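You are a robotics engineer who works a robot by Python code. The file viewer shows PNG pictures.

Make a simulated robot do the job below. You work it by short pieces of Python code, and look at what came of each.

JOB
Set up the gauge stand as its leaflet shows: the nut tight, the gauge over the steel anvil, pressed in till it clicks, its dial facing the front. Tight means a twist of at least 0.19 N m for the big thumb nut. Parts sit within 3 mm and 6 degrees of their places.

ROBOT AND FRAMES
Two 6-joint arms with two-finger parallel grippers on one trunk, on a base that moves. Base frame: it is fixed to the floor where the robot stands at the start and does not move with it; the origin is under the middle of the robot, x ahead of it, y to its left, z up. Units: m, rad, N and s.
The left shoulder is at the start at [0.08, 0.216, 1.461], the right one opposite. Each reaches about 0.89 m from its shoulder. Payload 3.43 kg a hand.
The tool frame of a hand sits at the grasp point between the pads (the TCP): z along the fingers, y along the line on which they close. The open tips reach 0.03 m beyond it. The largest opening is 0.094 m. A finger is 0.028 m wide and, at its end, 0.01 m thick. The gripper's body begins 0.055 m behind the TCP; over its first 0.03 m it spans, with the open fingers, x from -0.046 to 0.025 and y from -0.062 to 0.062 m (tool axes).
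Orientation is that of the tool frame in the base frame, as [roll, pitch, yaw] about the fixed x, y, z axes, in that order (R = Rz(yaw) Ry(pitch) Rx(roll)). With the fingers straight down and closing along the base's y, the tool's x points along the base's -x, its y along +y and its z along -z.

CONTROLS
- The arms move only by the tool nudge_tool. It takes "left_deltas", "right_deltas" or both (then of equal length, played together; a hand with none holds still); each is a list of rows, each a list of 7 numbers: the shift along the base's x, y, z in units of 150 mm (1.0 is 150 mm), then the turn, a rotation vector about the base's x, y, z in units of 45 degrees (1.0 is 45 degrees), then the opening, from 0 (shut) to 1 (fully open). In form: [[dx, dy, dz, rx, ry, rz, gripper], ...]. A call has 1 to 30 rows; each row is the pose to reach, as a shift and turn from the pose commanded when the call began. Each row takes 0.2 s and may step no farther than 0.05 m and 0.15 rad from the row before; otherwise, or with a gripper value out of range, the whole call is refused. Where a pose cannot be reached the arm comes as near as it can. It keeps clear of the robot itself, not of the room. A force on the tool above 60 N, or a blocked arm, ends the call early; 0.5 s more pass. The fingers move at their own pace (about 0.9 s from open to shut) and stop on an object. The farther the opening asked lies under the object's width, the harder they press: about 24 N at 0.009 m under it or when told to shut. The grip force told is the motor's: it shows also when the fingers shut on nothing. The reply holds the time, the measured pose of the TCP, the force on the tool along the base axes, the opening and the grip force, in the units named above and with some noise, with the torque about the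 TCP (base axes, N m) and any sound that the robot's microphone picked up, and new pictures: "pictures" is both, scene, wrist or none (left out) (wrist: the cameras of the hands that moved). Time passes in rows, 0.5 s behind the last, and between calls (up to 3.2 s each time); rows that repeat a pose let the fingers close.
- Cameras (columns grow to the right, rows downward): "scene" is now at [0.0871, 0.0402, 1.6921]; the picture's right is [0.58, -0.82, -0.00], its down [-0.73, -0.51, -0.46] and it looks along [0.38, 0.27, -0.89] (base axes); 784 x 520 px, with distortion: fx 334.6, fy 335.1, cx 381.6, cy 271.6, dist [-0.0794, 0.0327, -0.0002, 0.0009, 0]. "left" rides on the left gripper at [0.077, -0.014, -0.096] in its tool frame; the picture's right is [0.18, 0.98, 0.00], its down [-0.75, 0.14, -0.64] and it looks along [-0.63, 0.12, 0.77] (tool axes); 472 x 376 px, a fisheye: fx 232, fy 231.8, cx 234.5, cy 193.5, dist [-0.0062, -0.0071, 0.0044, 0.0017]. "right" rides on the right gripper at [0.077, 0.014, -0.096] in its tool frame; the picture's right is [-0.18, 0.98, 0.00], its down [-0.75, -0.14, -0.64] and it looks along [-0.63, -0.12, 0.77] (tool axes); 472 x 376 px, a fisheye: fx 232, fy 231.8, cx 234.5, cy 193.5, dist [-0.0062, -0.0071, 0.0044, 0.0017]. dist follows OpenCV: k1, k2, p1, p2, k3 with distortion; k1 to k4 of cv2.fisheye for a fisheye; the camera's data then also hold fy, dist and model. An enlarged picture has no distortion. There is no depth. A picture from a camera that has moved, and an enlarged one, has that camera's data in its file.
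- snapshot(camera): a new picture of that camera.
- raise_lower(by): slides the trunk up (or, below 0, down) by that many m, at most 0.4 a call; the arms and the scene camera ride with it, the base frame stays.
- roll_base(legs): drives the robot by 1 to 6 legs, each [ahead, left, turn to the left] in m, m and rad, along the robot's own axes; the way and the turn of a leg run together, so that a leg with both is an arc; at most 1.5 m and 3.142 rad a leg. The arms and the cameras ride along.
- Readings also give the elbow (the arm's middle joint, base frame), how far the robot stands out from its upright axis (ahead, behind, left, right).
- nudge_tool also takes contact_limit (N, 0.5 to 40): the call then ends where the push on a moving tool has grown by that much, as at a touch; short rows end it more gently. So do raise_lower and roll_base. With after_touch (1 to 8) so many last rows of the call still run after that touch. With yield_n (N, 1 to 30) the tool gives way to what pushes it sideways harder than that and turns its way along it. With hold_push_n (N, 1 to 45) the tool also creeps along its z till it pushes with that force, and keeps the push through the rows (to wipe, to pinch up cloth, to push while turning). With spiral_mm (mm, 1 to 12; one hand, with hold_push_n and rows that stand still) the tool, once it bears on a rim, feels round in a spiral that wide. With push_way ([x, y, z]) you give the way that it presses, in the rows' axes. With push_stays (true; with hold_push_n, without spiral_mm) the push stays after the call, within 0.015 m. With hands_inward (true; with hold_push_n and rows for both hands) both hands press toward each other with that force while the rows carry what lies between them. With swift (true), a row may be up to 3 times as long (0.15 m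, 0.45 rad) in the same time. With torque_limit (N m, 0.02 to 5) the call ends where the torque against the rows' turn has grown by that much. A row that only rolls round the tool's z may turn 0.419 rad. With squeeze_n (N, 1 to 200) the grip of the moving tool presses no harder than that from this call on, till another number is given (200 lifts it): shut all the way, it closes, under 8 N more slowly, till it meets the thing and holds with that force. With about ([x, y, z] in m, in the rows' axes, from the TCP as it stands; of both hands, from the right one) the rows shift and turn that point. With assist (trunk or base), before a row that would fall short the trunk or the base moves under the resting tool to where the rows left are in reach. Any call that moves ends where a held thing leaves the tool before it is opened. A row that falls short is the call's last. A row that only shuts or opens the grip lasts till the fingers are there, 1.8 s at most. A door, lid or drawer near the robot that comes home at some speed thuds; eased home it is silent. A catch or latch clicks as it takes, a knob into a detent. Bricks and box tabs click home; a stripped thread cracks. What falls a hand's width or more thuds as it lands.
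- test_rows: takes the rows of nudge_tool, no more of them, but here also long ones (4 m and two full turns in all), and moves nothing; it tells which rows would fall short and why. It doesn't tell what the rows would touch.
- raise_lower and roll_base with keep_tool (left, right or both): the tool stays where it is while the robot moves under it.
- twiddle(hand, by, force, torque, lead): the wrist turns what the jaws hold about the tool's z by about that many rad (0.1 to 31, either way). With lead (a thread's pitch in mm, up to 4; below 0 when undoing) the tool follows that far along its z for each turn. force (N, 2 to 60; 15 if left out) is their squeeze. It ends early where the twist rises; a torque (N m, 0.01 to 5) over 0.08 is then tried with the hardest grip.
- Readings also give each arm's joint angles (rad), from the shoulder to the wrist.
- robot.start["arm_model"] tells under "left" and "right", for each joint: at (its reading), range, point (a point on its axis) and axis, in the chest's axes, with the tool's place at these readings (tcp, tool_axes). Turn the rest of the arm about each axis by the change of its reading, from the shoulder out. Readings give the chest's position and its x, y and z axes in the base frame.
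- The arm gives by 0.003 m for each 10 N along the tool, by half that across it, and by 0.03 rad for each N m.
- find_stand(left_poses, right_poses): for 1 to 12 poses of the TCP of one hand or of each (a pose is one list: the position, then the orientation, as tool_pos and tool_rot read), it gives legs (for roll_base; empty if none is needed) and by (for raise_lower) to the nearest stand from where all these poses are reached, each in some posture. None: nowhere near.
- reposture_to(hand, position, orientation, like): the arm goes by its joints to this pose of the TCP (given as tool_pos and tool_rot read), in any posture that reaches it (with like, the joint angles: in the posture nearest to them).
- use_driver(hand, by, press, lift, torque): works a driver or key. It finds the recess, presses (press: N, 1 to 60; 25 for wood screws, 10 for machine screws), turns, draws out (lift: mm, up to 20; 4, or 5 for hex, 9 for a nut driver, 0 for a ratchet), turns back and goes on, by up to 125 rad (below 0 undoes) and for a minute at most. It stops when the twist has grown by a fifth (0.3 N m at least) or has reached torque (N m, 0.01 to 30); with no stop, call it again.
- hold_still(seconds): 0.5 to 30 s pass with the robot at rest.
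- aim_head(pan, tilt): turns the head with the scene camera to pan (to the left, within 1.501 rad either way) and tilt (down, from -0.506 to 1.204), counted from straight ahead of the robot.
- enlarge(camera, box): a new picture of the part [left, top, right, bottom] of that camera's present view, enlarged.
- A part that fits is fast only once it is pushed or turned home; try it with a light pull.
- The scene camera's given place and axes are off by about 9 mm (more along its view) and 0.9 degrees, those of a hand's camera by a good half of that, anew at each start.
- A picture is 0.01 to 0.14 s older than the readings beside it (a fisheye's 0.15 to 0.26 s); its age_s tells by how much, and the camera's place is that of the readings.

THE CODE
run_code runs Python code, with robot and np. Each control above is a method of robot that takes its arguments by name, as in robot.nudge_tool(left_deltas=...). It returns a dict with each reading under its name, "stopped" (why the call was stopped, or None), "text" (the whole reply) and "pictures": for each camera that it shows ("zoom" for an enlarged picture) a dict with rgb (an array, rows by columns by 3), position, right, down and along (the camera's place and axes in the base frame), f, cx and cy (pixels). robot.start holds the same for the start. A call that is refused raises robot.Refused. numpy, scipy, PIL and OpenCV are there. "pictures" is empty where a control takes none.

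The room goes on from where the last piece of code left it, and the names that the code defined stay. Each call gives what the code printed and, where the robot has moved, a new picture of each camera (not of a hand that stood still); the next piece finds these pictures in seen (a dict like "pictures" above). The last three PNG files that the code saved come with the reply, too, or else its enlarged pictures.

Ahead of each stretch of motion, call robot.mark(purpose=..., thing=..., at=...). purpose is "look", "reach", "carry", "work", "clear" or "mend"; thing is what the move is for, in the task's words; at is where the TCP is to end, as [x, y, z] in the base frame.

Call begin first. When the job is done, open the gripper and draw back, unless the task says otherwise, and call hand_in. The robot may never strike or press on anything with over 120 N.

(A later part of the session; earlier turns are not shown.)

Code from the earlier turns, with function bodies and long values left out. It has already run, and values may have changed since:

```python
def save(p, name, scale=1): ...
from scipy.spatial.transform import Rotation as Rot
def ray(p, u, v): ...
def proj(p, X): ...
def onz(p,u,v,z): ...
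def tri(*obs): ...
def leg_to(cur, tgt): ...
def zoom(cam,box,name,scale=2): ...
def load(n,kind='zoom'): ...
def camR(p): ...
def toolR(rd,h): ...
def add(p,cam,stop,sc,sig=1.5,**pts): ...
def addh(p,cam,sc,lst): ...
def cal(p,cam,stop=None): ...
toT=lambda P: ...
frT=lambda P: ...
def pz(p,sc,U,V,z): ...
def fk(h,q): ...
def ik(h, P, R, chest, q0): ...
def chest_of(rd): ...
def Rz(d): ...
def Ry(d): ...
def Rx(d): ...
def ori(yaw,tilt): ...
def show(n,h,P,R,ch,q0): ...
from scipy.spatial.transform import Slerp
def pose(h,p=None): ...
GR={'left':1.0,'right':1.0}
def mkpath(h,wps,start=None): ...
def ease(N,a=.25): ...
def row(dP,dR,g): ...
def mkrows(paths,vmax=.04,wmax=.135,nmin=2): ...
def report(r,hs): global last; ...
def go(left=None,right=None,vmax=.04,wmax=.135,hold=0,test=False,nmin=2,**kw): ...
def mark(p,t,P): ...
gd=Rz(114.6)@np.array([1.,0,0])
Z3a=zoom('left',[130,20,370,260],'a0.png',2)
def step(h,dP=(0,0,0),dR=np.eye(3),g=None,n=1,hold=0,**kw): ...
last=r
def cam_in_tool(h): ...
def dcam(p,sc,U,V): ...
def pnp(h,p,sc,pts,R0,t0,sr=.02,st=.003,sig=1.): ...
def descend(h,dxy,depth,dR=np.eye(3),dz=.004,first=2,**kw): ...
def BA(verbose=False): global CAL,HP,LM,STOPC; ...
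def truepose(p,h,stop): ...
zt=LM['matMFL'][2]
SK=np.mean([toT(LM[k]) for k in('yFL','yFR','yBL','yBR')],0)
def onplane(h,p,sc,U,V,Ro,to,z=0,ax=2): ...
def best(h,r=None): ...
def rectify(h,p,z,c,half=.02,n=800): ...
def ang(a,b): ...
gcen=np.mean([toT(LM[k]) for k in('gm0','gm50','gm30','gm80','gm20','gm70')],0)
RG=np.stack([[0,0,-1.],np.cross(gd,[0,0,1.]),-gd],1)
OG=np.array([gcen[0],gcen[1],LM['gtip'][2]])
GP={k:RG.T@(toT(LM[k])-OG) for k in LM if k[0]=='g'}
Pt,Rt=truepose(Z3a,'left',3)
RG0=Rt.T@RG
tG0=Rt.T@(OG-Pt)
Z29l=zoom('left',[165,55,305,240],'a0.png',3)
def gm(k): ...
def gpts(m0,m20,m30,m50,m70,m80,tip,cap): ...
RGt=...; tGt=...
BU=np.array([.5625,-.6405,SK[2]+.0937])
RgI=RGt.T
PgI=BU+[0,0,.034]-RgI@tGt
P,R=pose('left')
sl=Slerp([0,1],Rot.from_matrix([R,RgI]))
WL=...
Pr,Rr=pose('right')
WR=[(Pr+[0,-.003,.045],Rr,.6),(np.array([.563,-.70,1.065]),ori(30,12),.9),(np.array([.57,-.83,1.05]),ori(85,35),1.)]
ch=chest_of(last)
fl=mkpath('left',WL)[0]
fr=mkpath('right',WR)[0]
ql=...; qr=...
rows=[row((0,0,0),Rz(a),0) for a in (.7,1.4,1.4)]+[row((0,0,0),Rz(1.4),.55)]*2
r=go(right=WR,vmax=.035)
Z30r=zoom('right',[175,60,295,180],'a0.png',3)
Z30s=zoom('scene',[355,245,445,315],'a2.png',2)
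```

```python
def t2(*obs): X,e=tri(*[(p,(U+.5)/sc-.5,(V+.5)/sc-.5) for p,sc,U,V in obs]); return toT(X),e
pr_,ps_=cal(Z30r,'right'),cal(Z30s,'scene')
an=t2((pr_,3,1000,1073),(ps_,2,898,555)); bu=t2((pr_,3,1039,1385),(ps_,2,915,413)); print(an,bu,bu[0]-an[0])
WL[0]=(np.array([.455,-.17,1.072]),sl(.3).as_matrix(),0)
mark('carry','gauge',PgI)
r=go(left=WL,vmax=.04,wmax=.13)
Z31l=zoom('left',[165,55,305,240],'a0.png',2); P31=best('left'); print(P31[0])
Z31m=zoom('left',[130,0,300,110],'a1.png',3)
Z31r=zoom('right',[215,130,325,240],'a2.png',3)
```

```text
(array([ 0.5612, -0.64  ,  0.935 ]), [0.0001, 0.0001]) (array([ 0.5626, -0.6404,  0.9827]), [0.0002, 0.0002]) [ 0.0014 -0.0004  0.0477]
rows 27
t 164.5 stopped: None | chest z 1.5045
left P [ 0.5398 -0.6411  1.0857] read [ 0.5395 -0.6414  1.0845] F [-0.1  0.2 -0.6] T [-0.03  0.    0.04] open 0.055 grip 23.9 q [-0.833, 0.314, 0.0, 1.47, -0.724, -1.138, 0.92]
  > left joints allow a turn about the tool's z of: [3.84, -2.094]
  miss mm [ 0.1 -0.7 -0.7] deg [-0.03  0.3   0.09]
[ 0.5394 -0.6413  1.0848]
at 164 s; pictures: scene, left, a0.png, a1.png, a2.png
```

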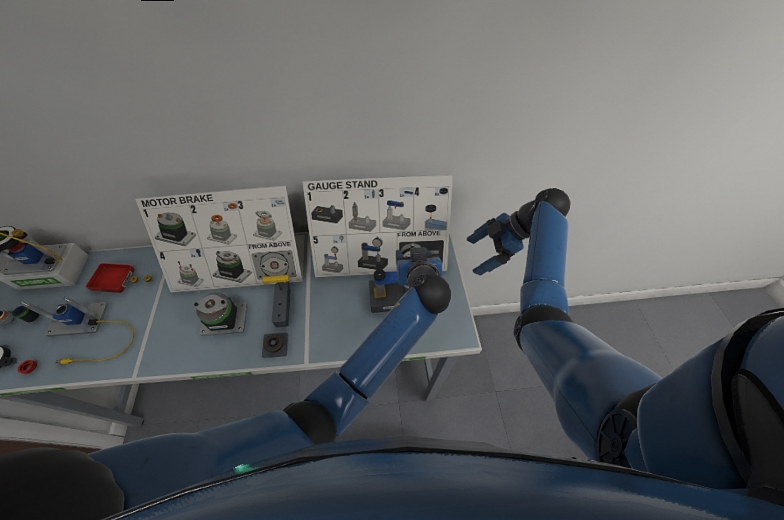

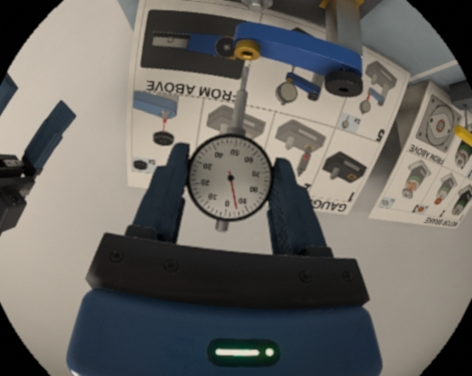

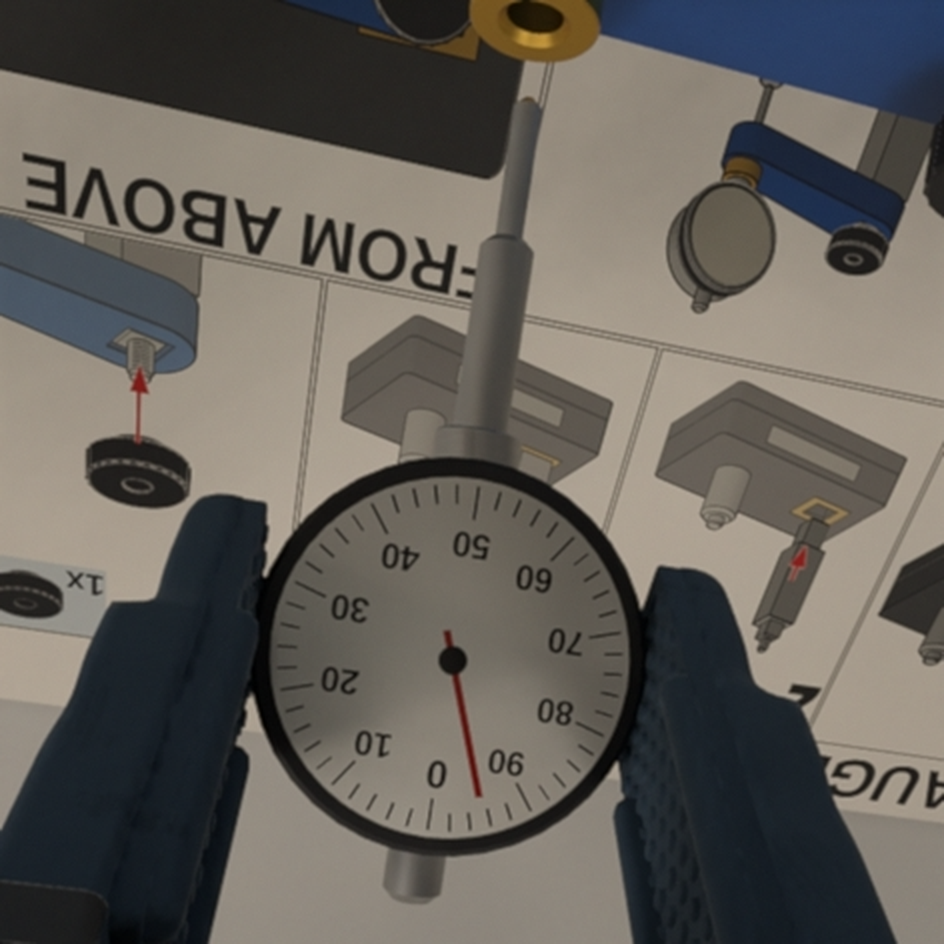

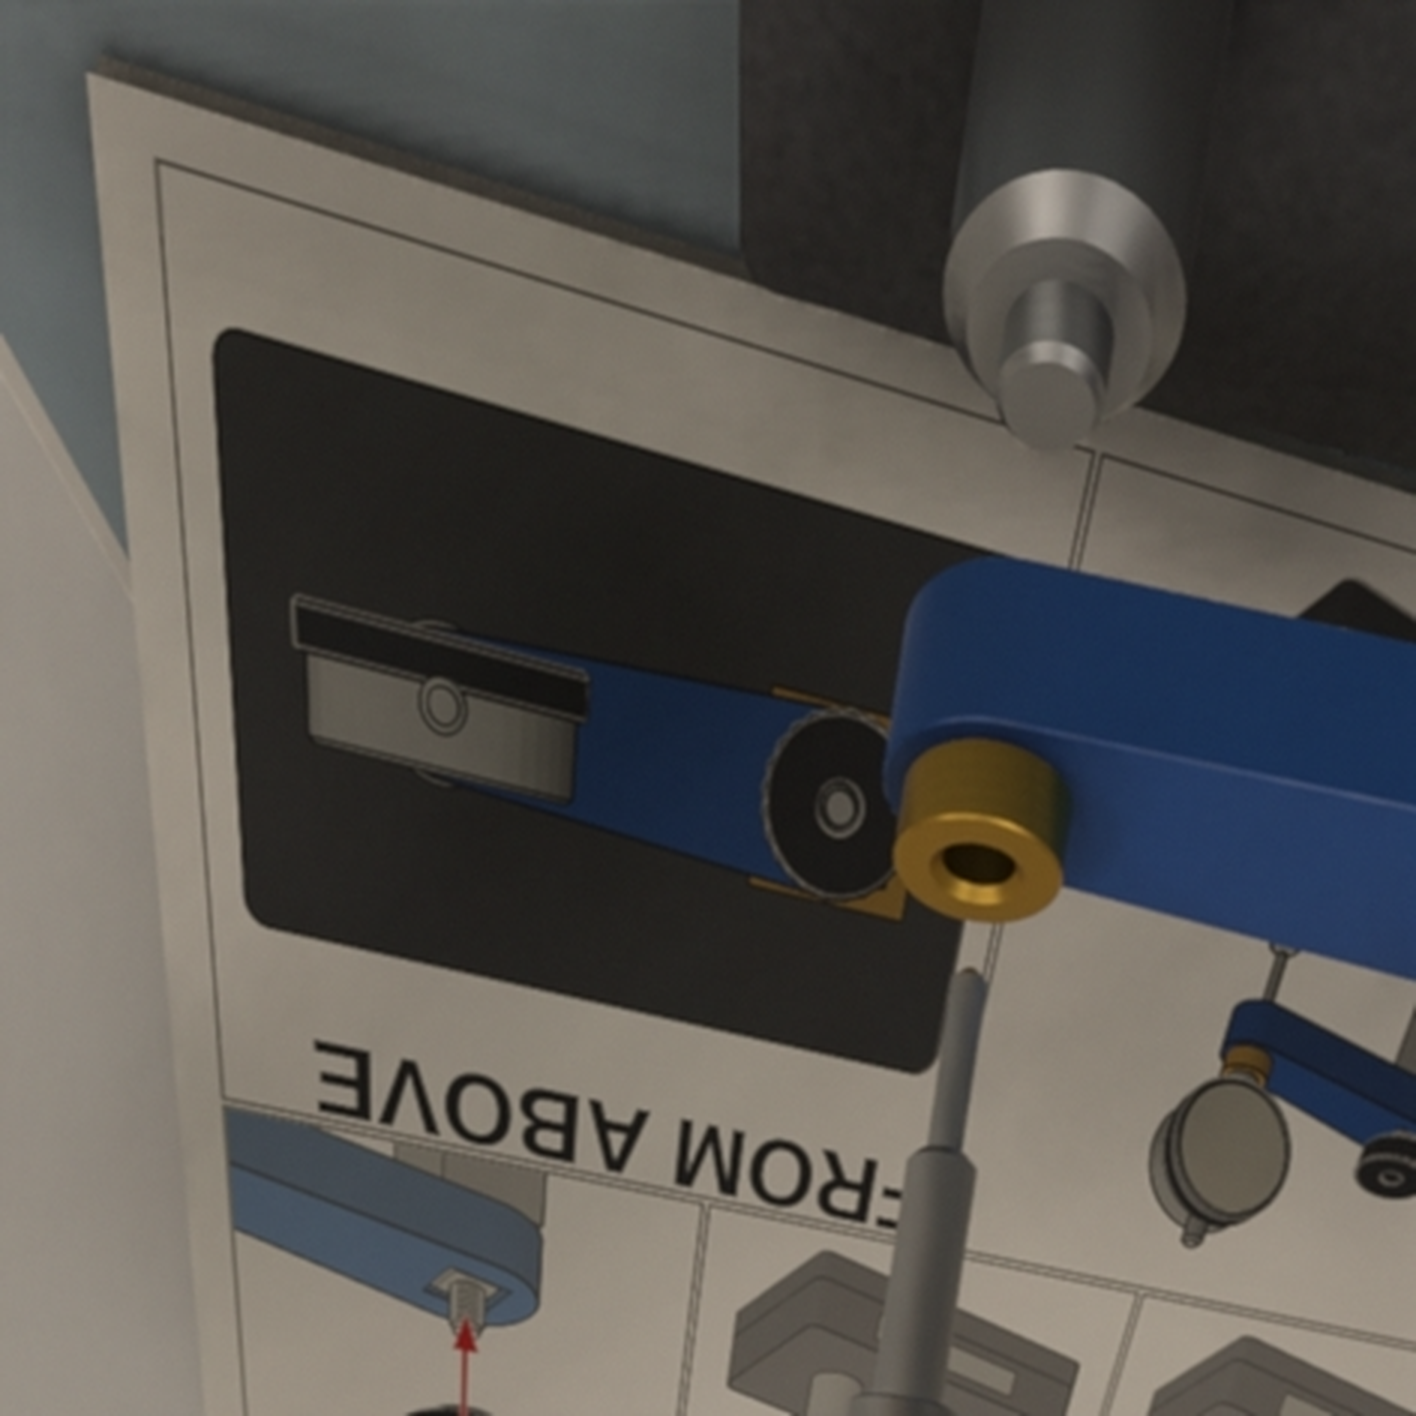

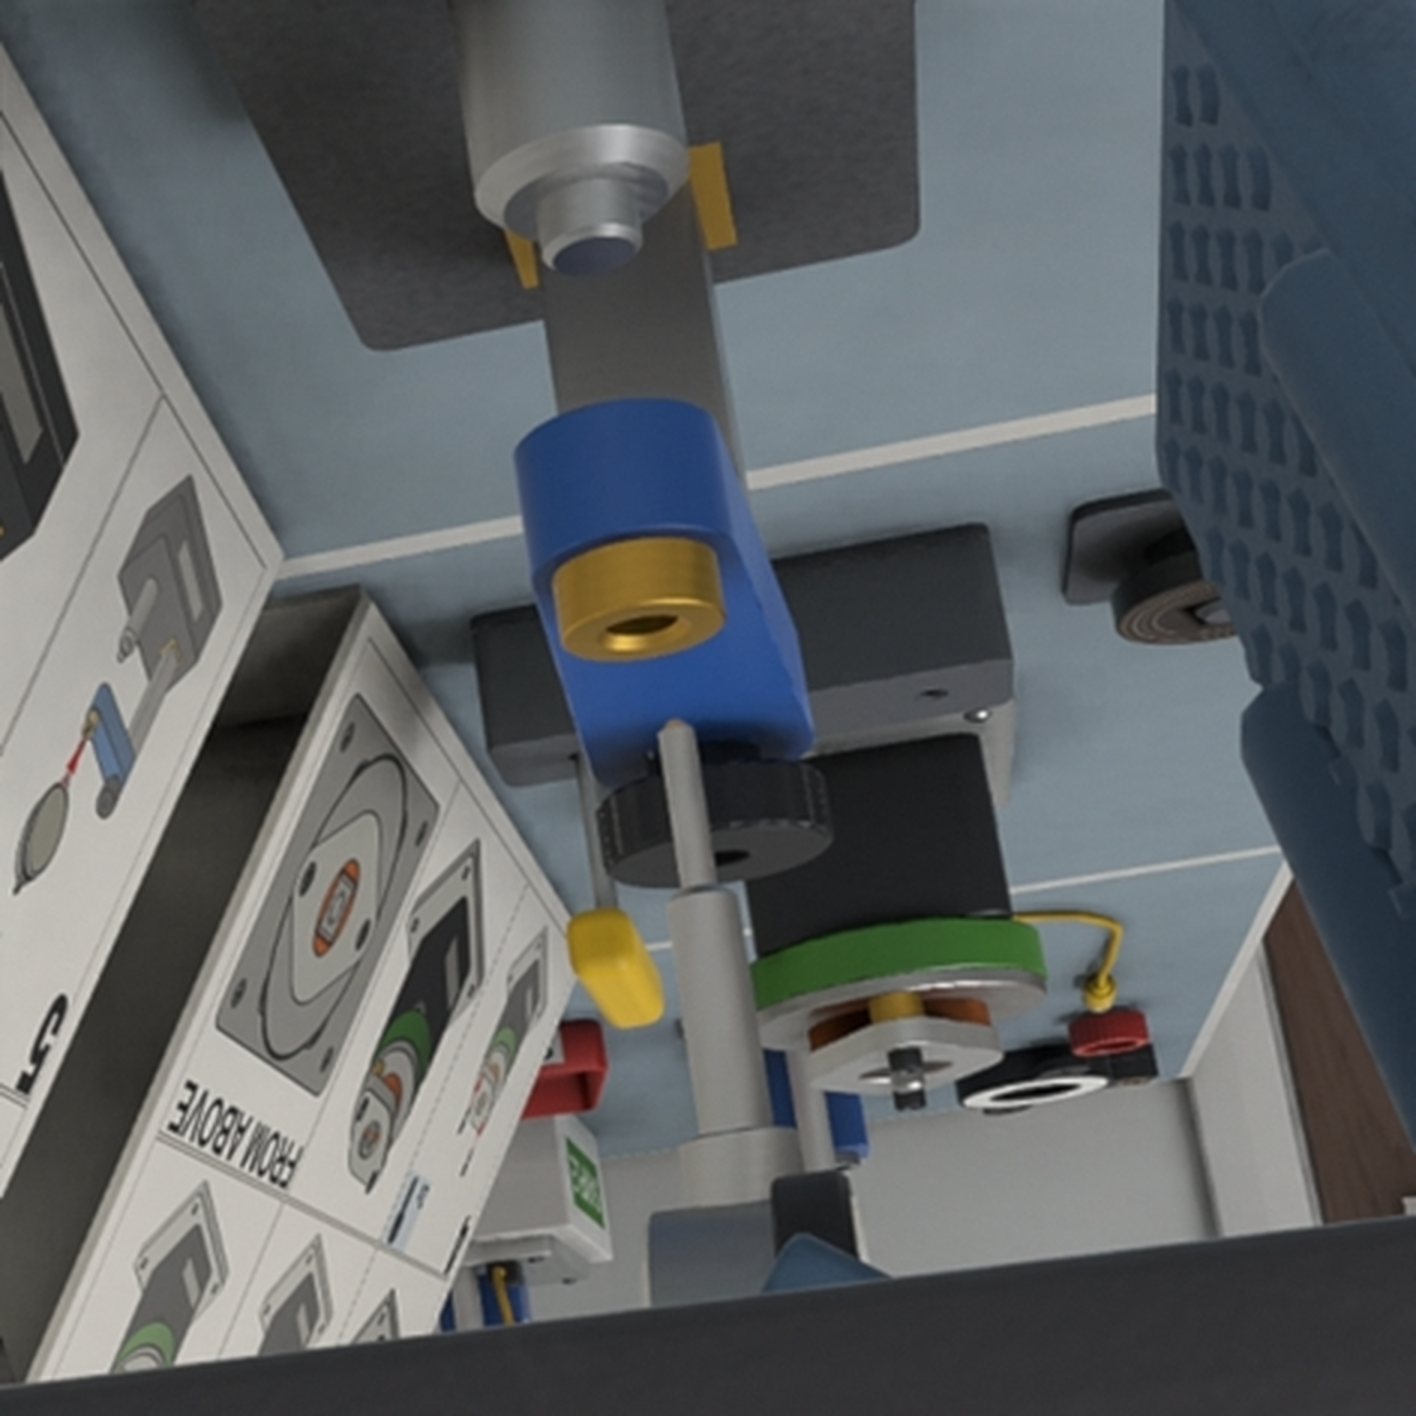

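```python
pl_,pr_=cal(Z31m,'left'),cal(Z31r,'right')
an=t2((pl_,3,1049,404),(pr_,3,593,255)); bu=t2((pl_,3,978,868),(pr_,3,643,631)); tp=t2((pl_,3,969,968),(pr_,3,675,720)); se=t2((pl_,3,941,1166),(pr_,3,702,901)); co=t2((pl_,3,911,1415),(pr_,3,734,1134))
for n,x in zip(('anvil','bush','tip','stemend','collar'),(an,bu,tp,se,co)): print(n,x[0],((x[0]-bu[0])*1000).round(1),x[1])
P,R=P31; print('model tip',P+R@(tGt+RGt@[0,0,-.0812]),Rot.from_matrix(R@RGt).as_rotvec(degrees=True))
```

```text
anvil [ 0.5623 -0.6417  0.9353] [ -0.9   0.2 -47.7] [0.0002, 0.0002]
bush [ 0.5632 -0.6419  0.9829] [0. 0. 0.] [0.0004, 0.0004]
tip [ 0.5613 -0.6415  0.9942] [-1.9  0.4 11.3] [0.0001, 0.0001]
stemend [ 0.5615 -0.6413  1.0155] [-1.7  0.6 32.5] [0.0002, 0.0002]
collar [ 0.5622 -0.6406  1.0422] [-1.   1.3 59.3] [0.0004, 0.0004]
model tip [ 0.5619 -0.6415  0.9928] [-0.0241  0.2195  0.0791]
at 164 s; pictures: none, as the robot has not moved
```

```python
mark('carry','gauge',P+[.0006,-.0005,-.059])
r=descend('left',(.0006,-.0005),.029,dR=Ry(-.6),dz=.004,contact_limit=4)
Z32l=zoom('left',[175,40,305,170],'a0.png',3); P32=best('left'); print(P32[0])
Z32r=zoom('right',[215,130,325,240],'a2.png',3)
```

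```text
t 166.6 stopped: None | chest z 1.5045
left P [ 0.5402 -0.641   1.0562] read [ 0.539  -0.6406  1.0557] F [ 0.4  0.  -0.8] T [-0.02  0.01 -0.01] open 0.055 grip 23.9 q [-0.834, 0.305, 0.0, 1.384, -0.768, -1.063, 0.998]
  > left joints allow a turn about the tool's z of: [4.014, -1.92]
[ 0.5394 -0.6407  1.0554]
at 167 s; pictures: scene, left, a0.png, a2.png
```

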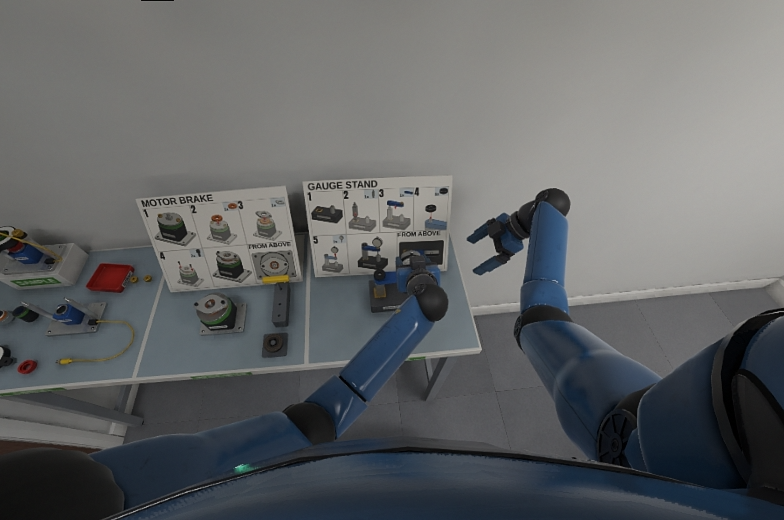

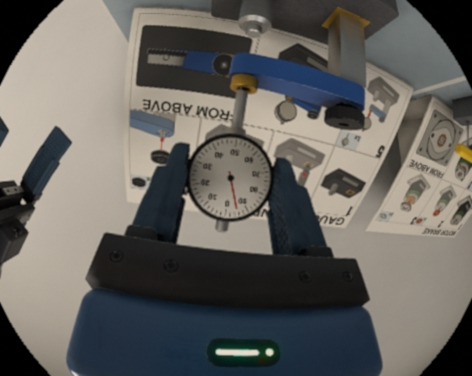

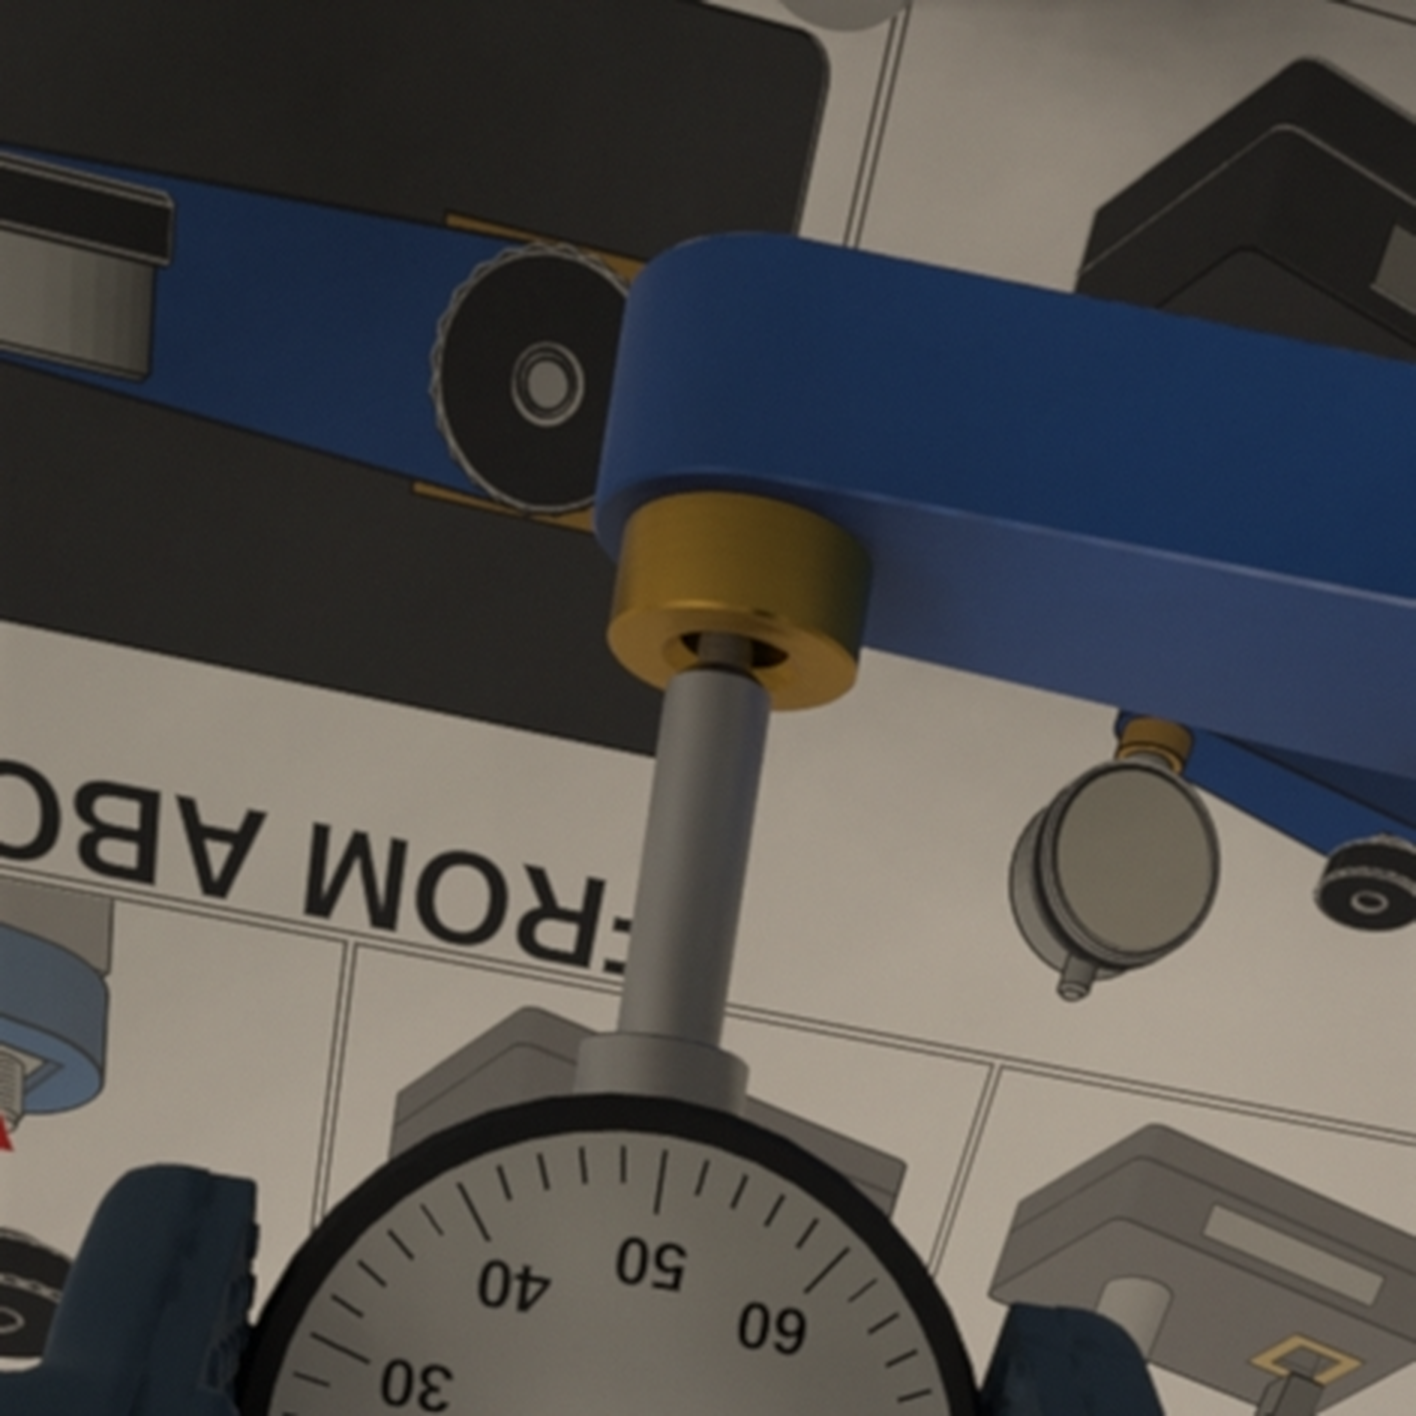

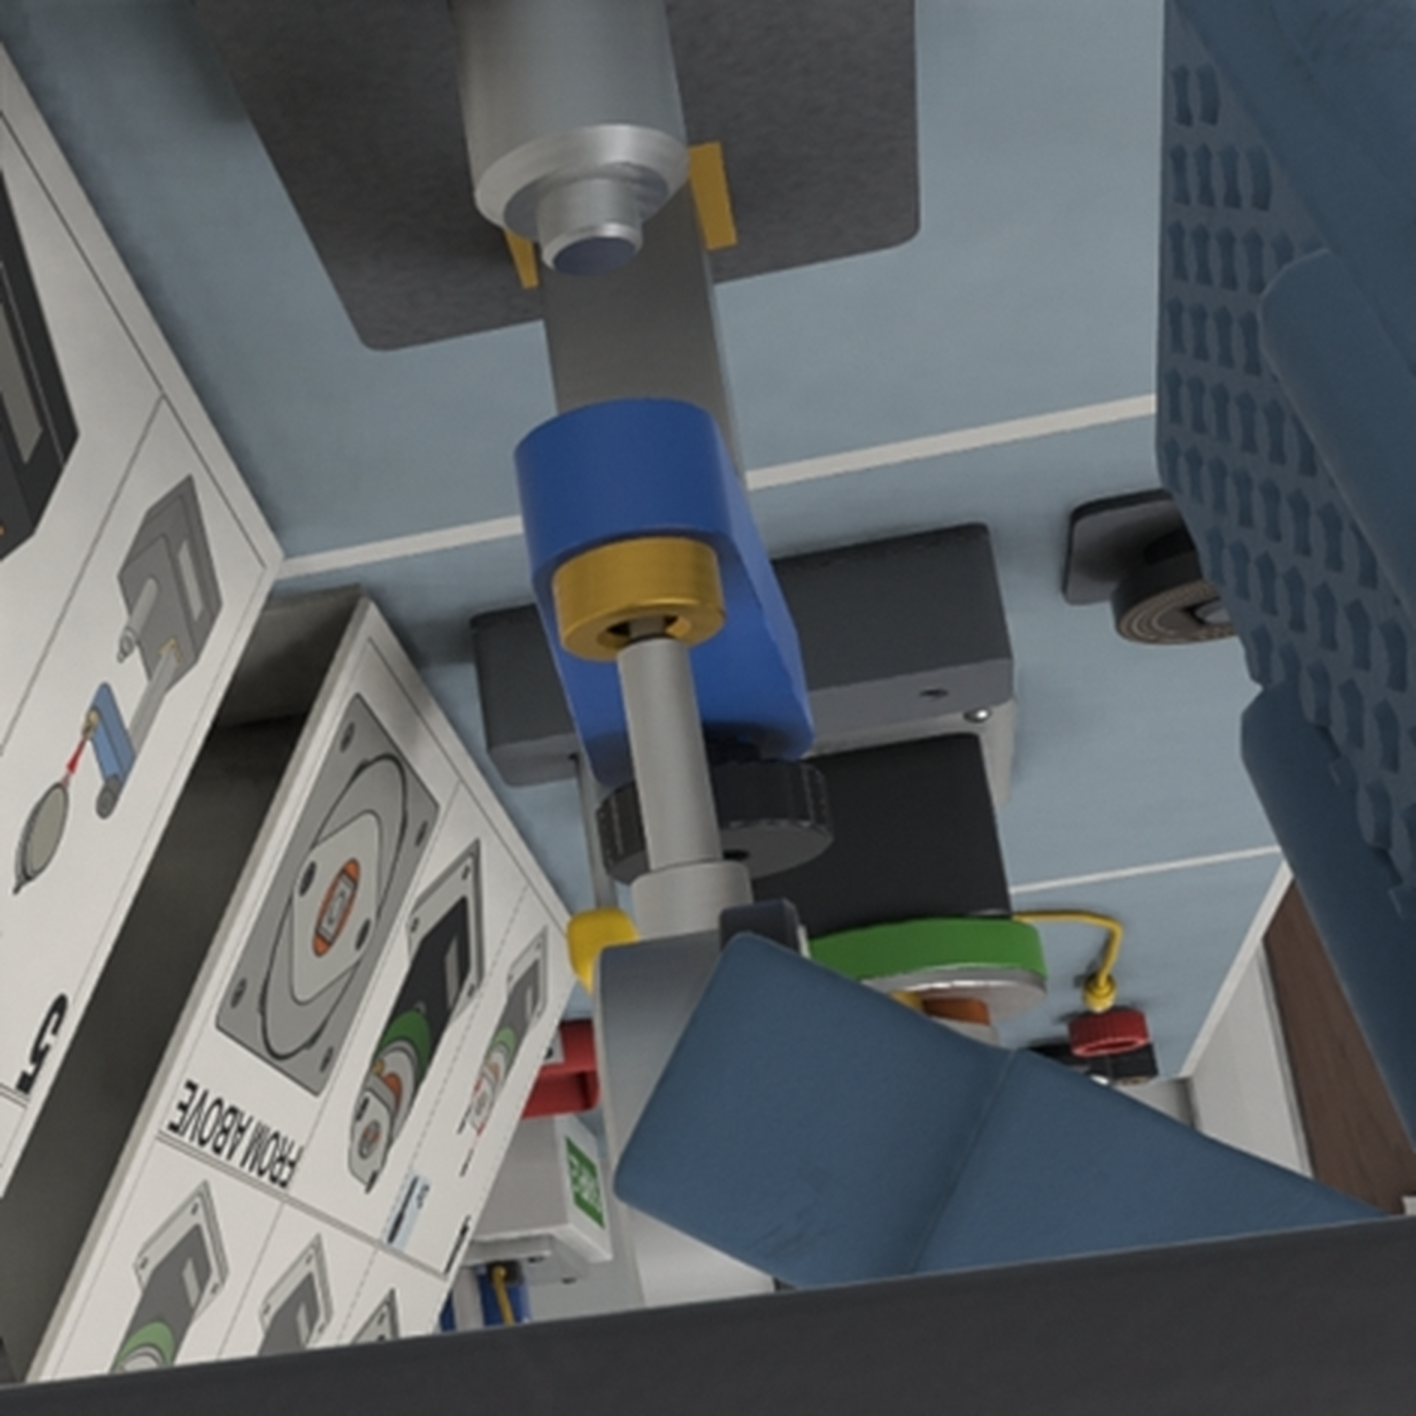

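```python
pl_,pr_=cal(Z32l,'left'),cal(Z32r,'right')
bu=t2((pl_,3,733,657),(pr_,3,643,631)); se=t2((pl_,3,718,697),(pr_,3,652,655)); co=t2((pl_,3,664,1058),(pr_,3,691,875))
for n,x in zip(('bush','stemend','collar'),(bu,se,co)): print(n,x[0],((x[0]-bu[0])*1000).round(1),x[1])
P,R=P32; print(Rot.from_matrix(R@RGt).as_rotvec(degrees=True))
```

```text
bush [ 0.5635 -0.6407  0.983 ] [0. 0. 0.] [0.0001, 0.0001]
stemend [ 0.5629 -0.6414  0.9863] [-0.6 -0.7  3.3] [0.0001, 0.0001]
collar [ 0.5624 -0.6414  1.0129] [-1.1 -0.7 29.9] [0.0003, 0.0003]
[-0.1154 -0.4253  0.0794]
at 167 s; pictures: none, as the robot has not moved
```

```python
mark('work','gauge',P+[.0007,.0006,-.030])
r=descend('left',(.0007,.0006),.036,dR=Ry(.3),dz=.002,first=1,contact_limit=12)
print(r['text'].split('head pan')[1])
Z33l=zoom('left',[165,40,315,235],'a0.png',3); P33=best('left'); print(P33[0])
Z33r=zoom('right',[215,130,325,240],'a2.png',3)
```

```text
t 170.4 stopped: None | chest z 1.5061
left P [ 0.5417 -0.6403  1.0265] read [ 0.5414 -0.6427  1.0265] F [-1.1  0.   9.9] T [ 0.19 -0.12  0.03] open 0.055 grip 23.8 q [-0.833, 0.314, 0.0, 1.271, -0.822, -0.986, 1.087]
  > left joints allow a turn about the tool's z of: [4.014, -1.92]
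, tilt: [-0.099, 1.002]
[ 0.5411 -0.6412  1.0265]
at 170 s; pictures: scene, left, a0.png, a2.png
```

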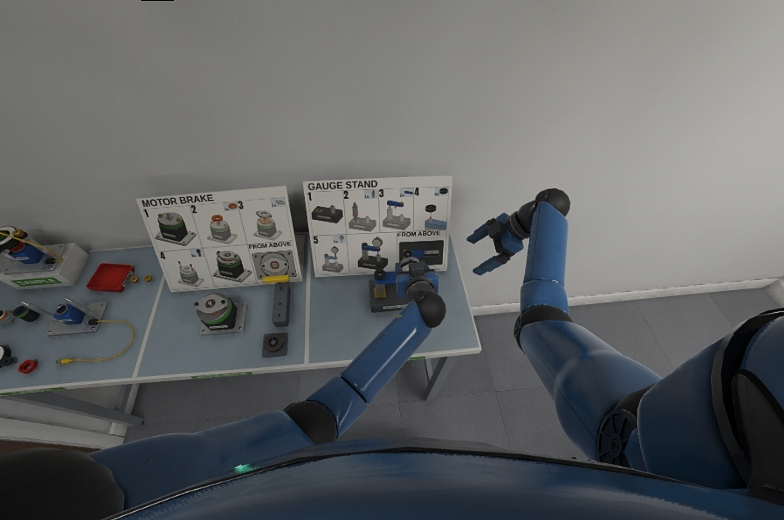

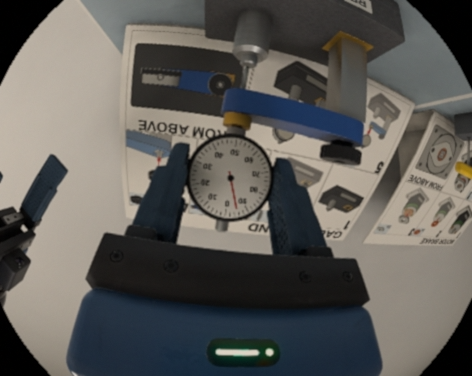

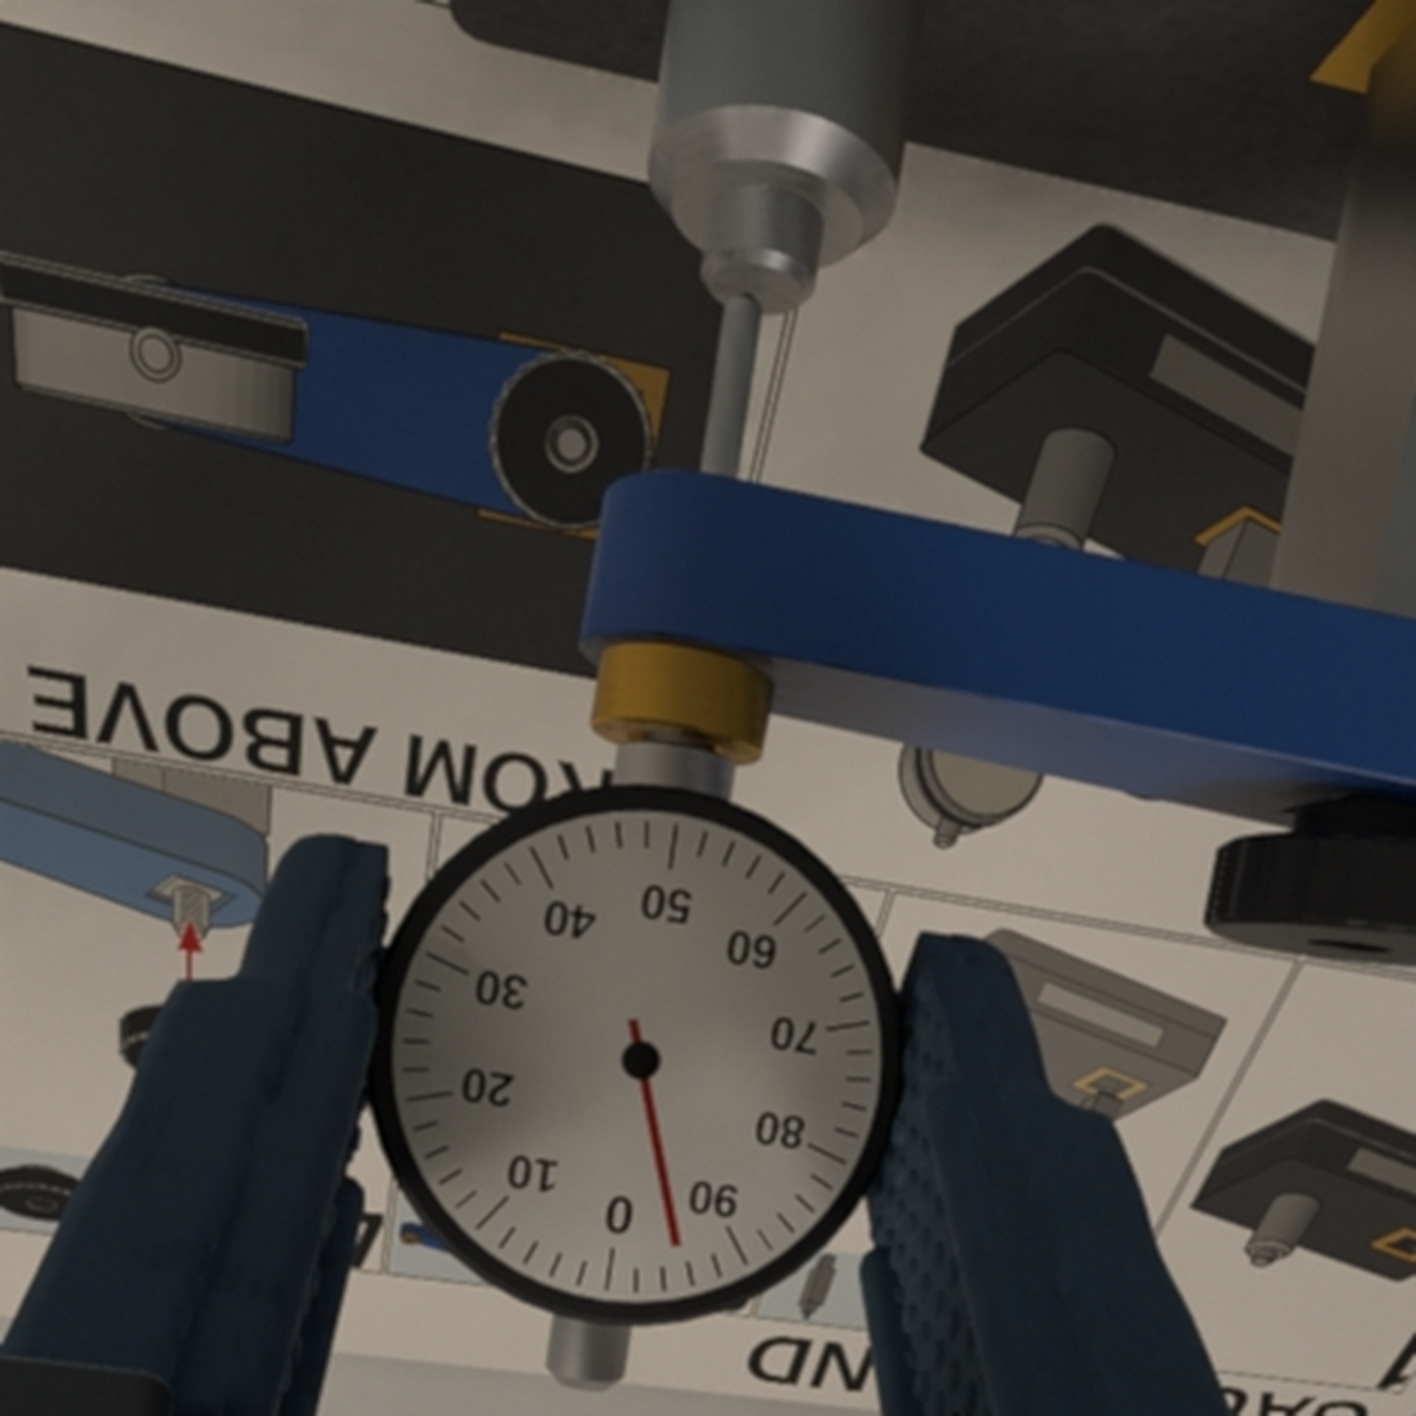

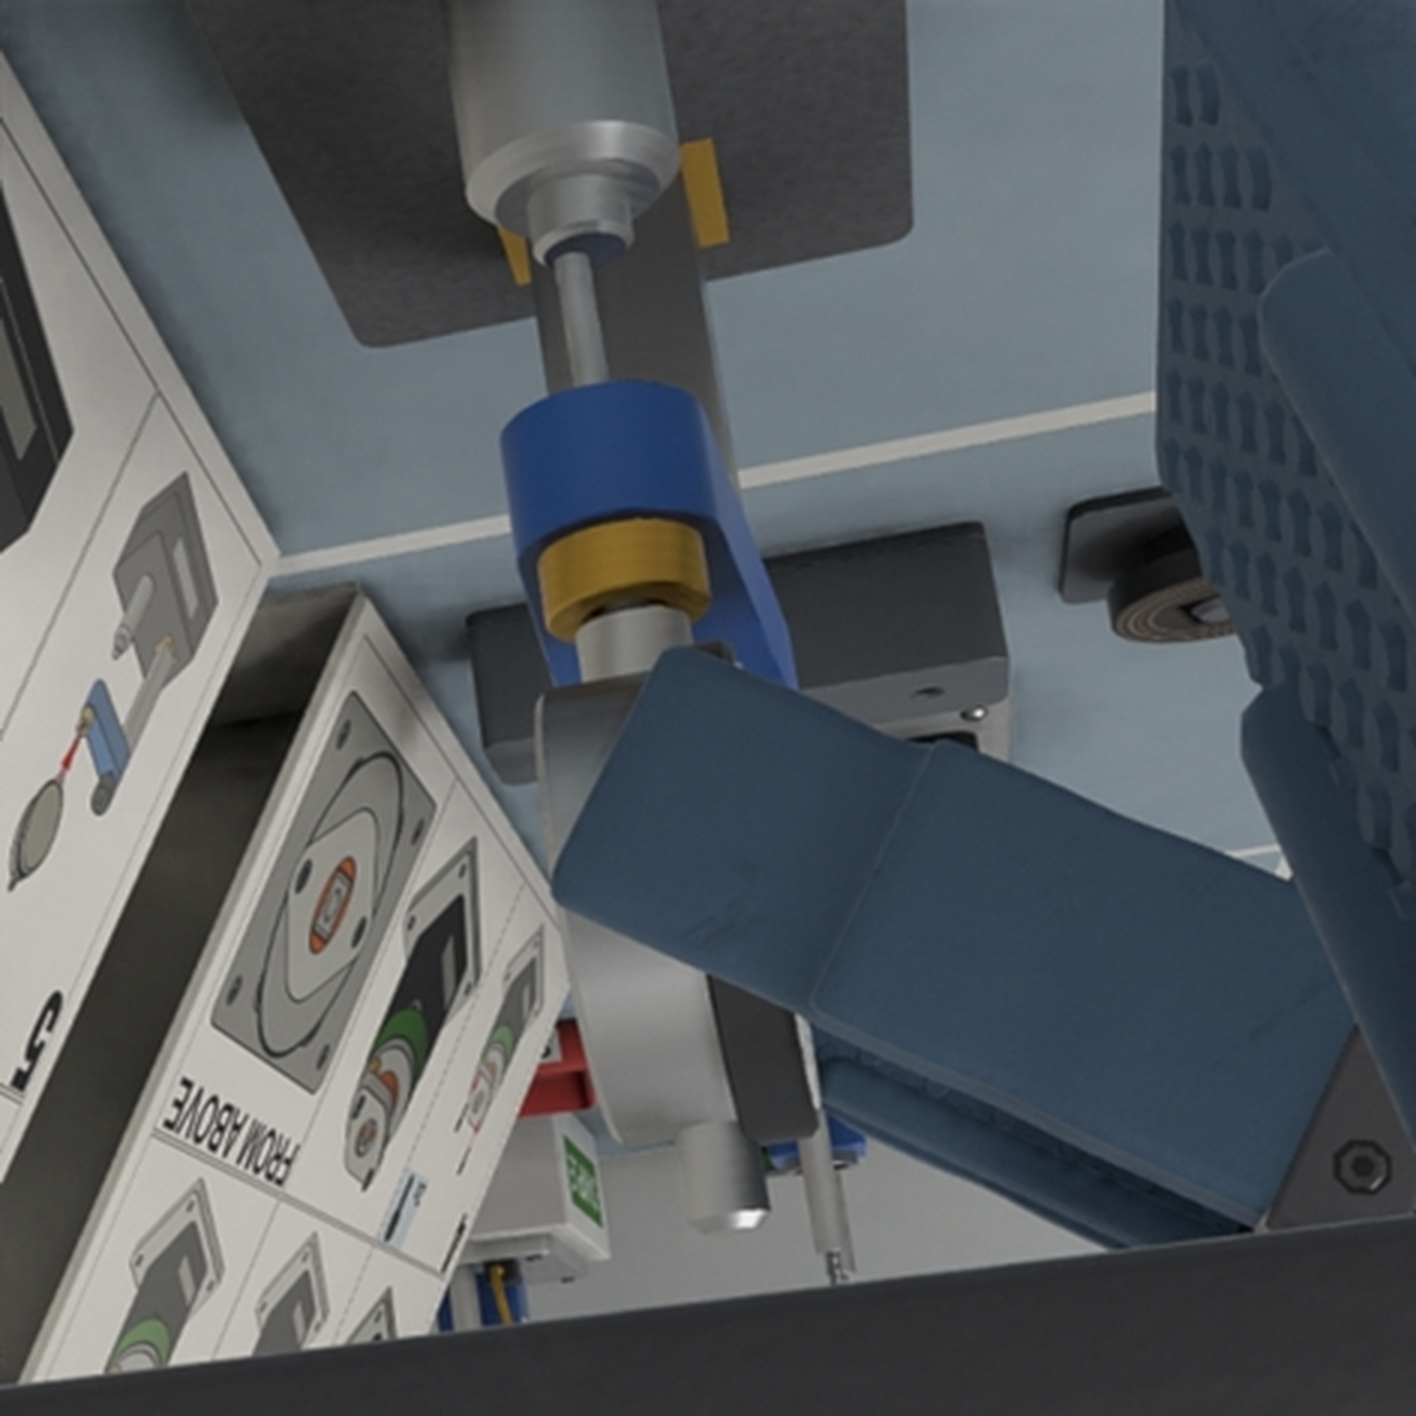

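```python
r=descend('left',(-.0004,0),.006,dz=.0006,first=3,contact_limit=12)
print(r['text'].split('head pan')[1], [k for k in r if 'sound' in k or 'heard' in k])
Z34l=zoom('left',[165,40,315,235],'a0.png',3); P34=best('left'); print(P34[0])
Z34r=zoom('right',[215,130,325,240],'a2.png',3)
```

```text
t 172.8 stopped: None | chest z 1.5065
left P [ 0.5407 -0.643   1.0252] read [ 0.5401 -0.6418  1.025 ] F [-1.3 -0.3 17.6] T [-0.04 -0.28 -0.04] open 0.055 grip 24.2 q [-0.836, 0.312, 0.0, 1.26, -0.838, -0.969, 1.112]
  > left joints allow a turn about the tool's z of: [4.014, -1.92]
, tilt: [-0.099, 1.002] []
[ 0.5402 -0.6423  1.025 ]
at 173 s; pictures: scene, a0.png, a2.png
```

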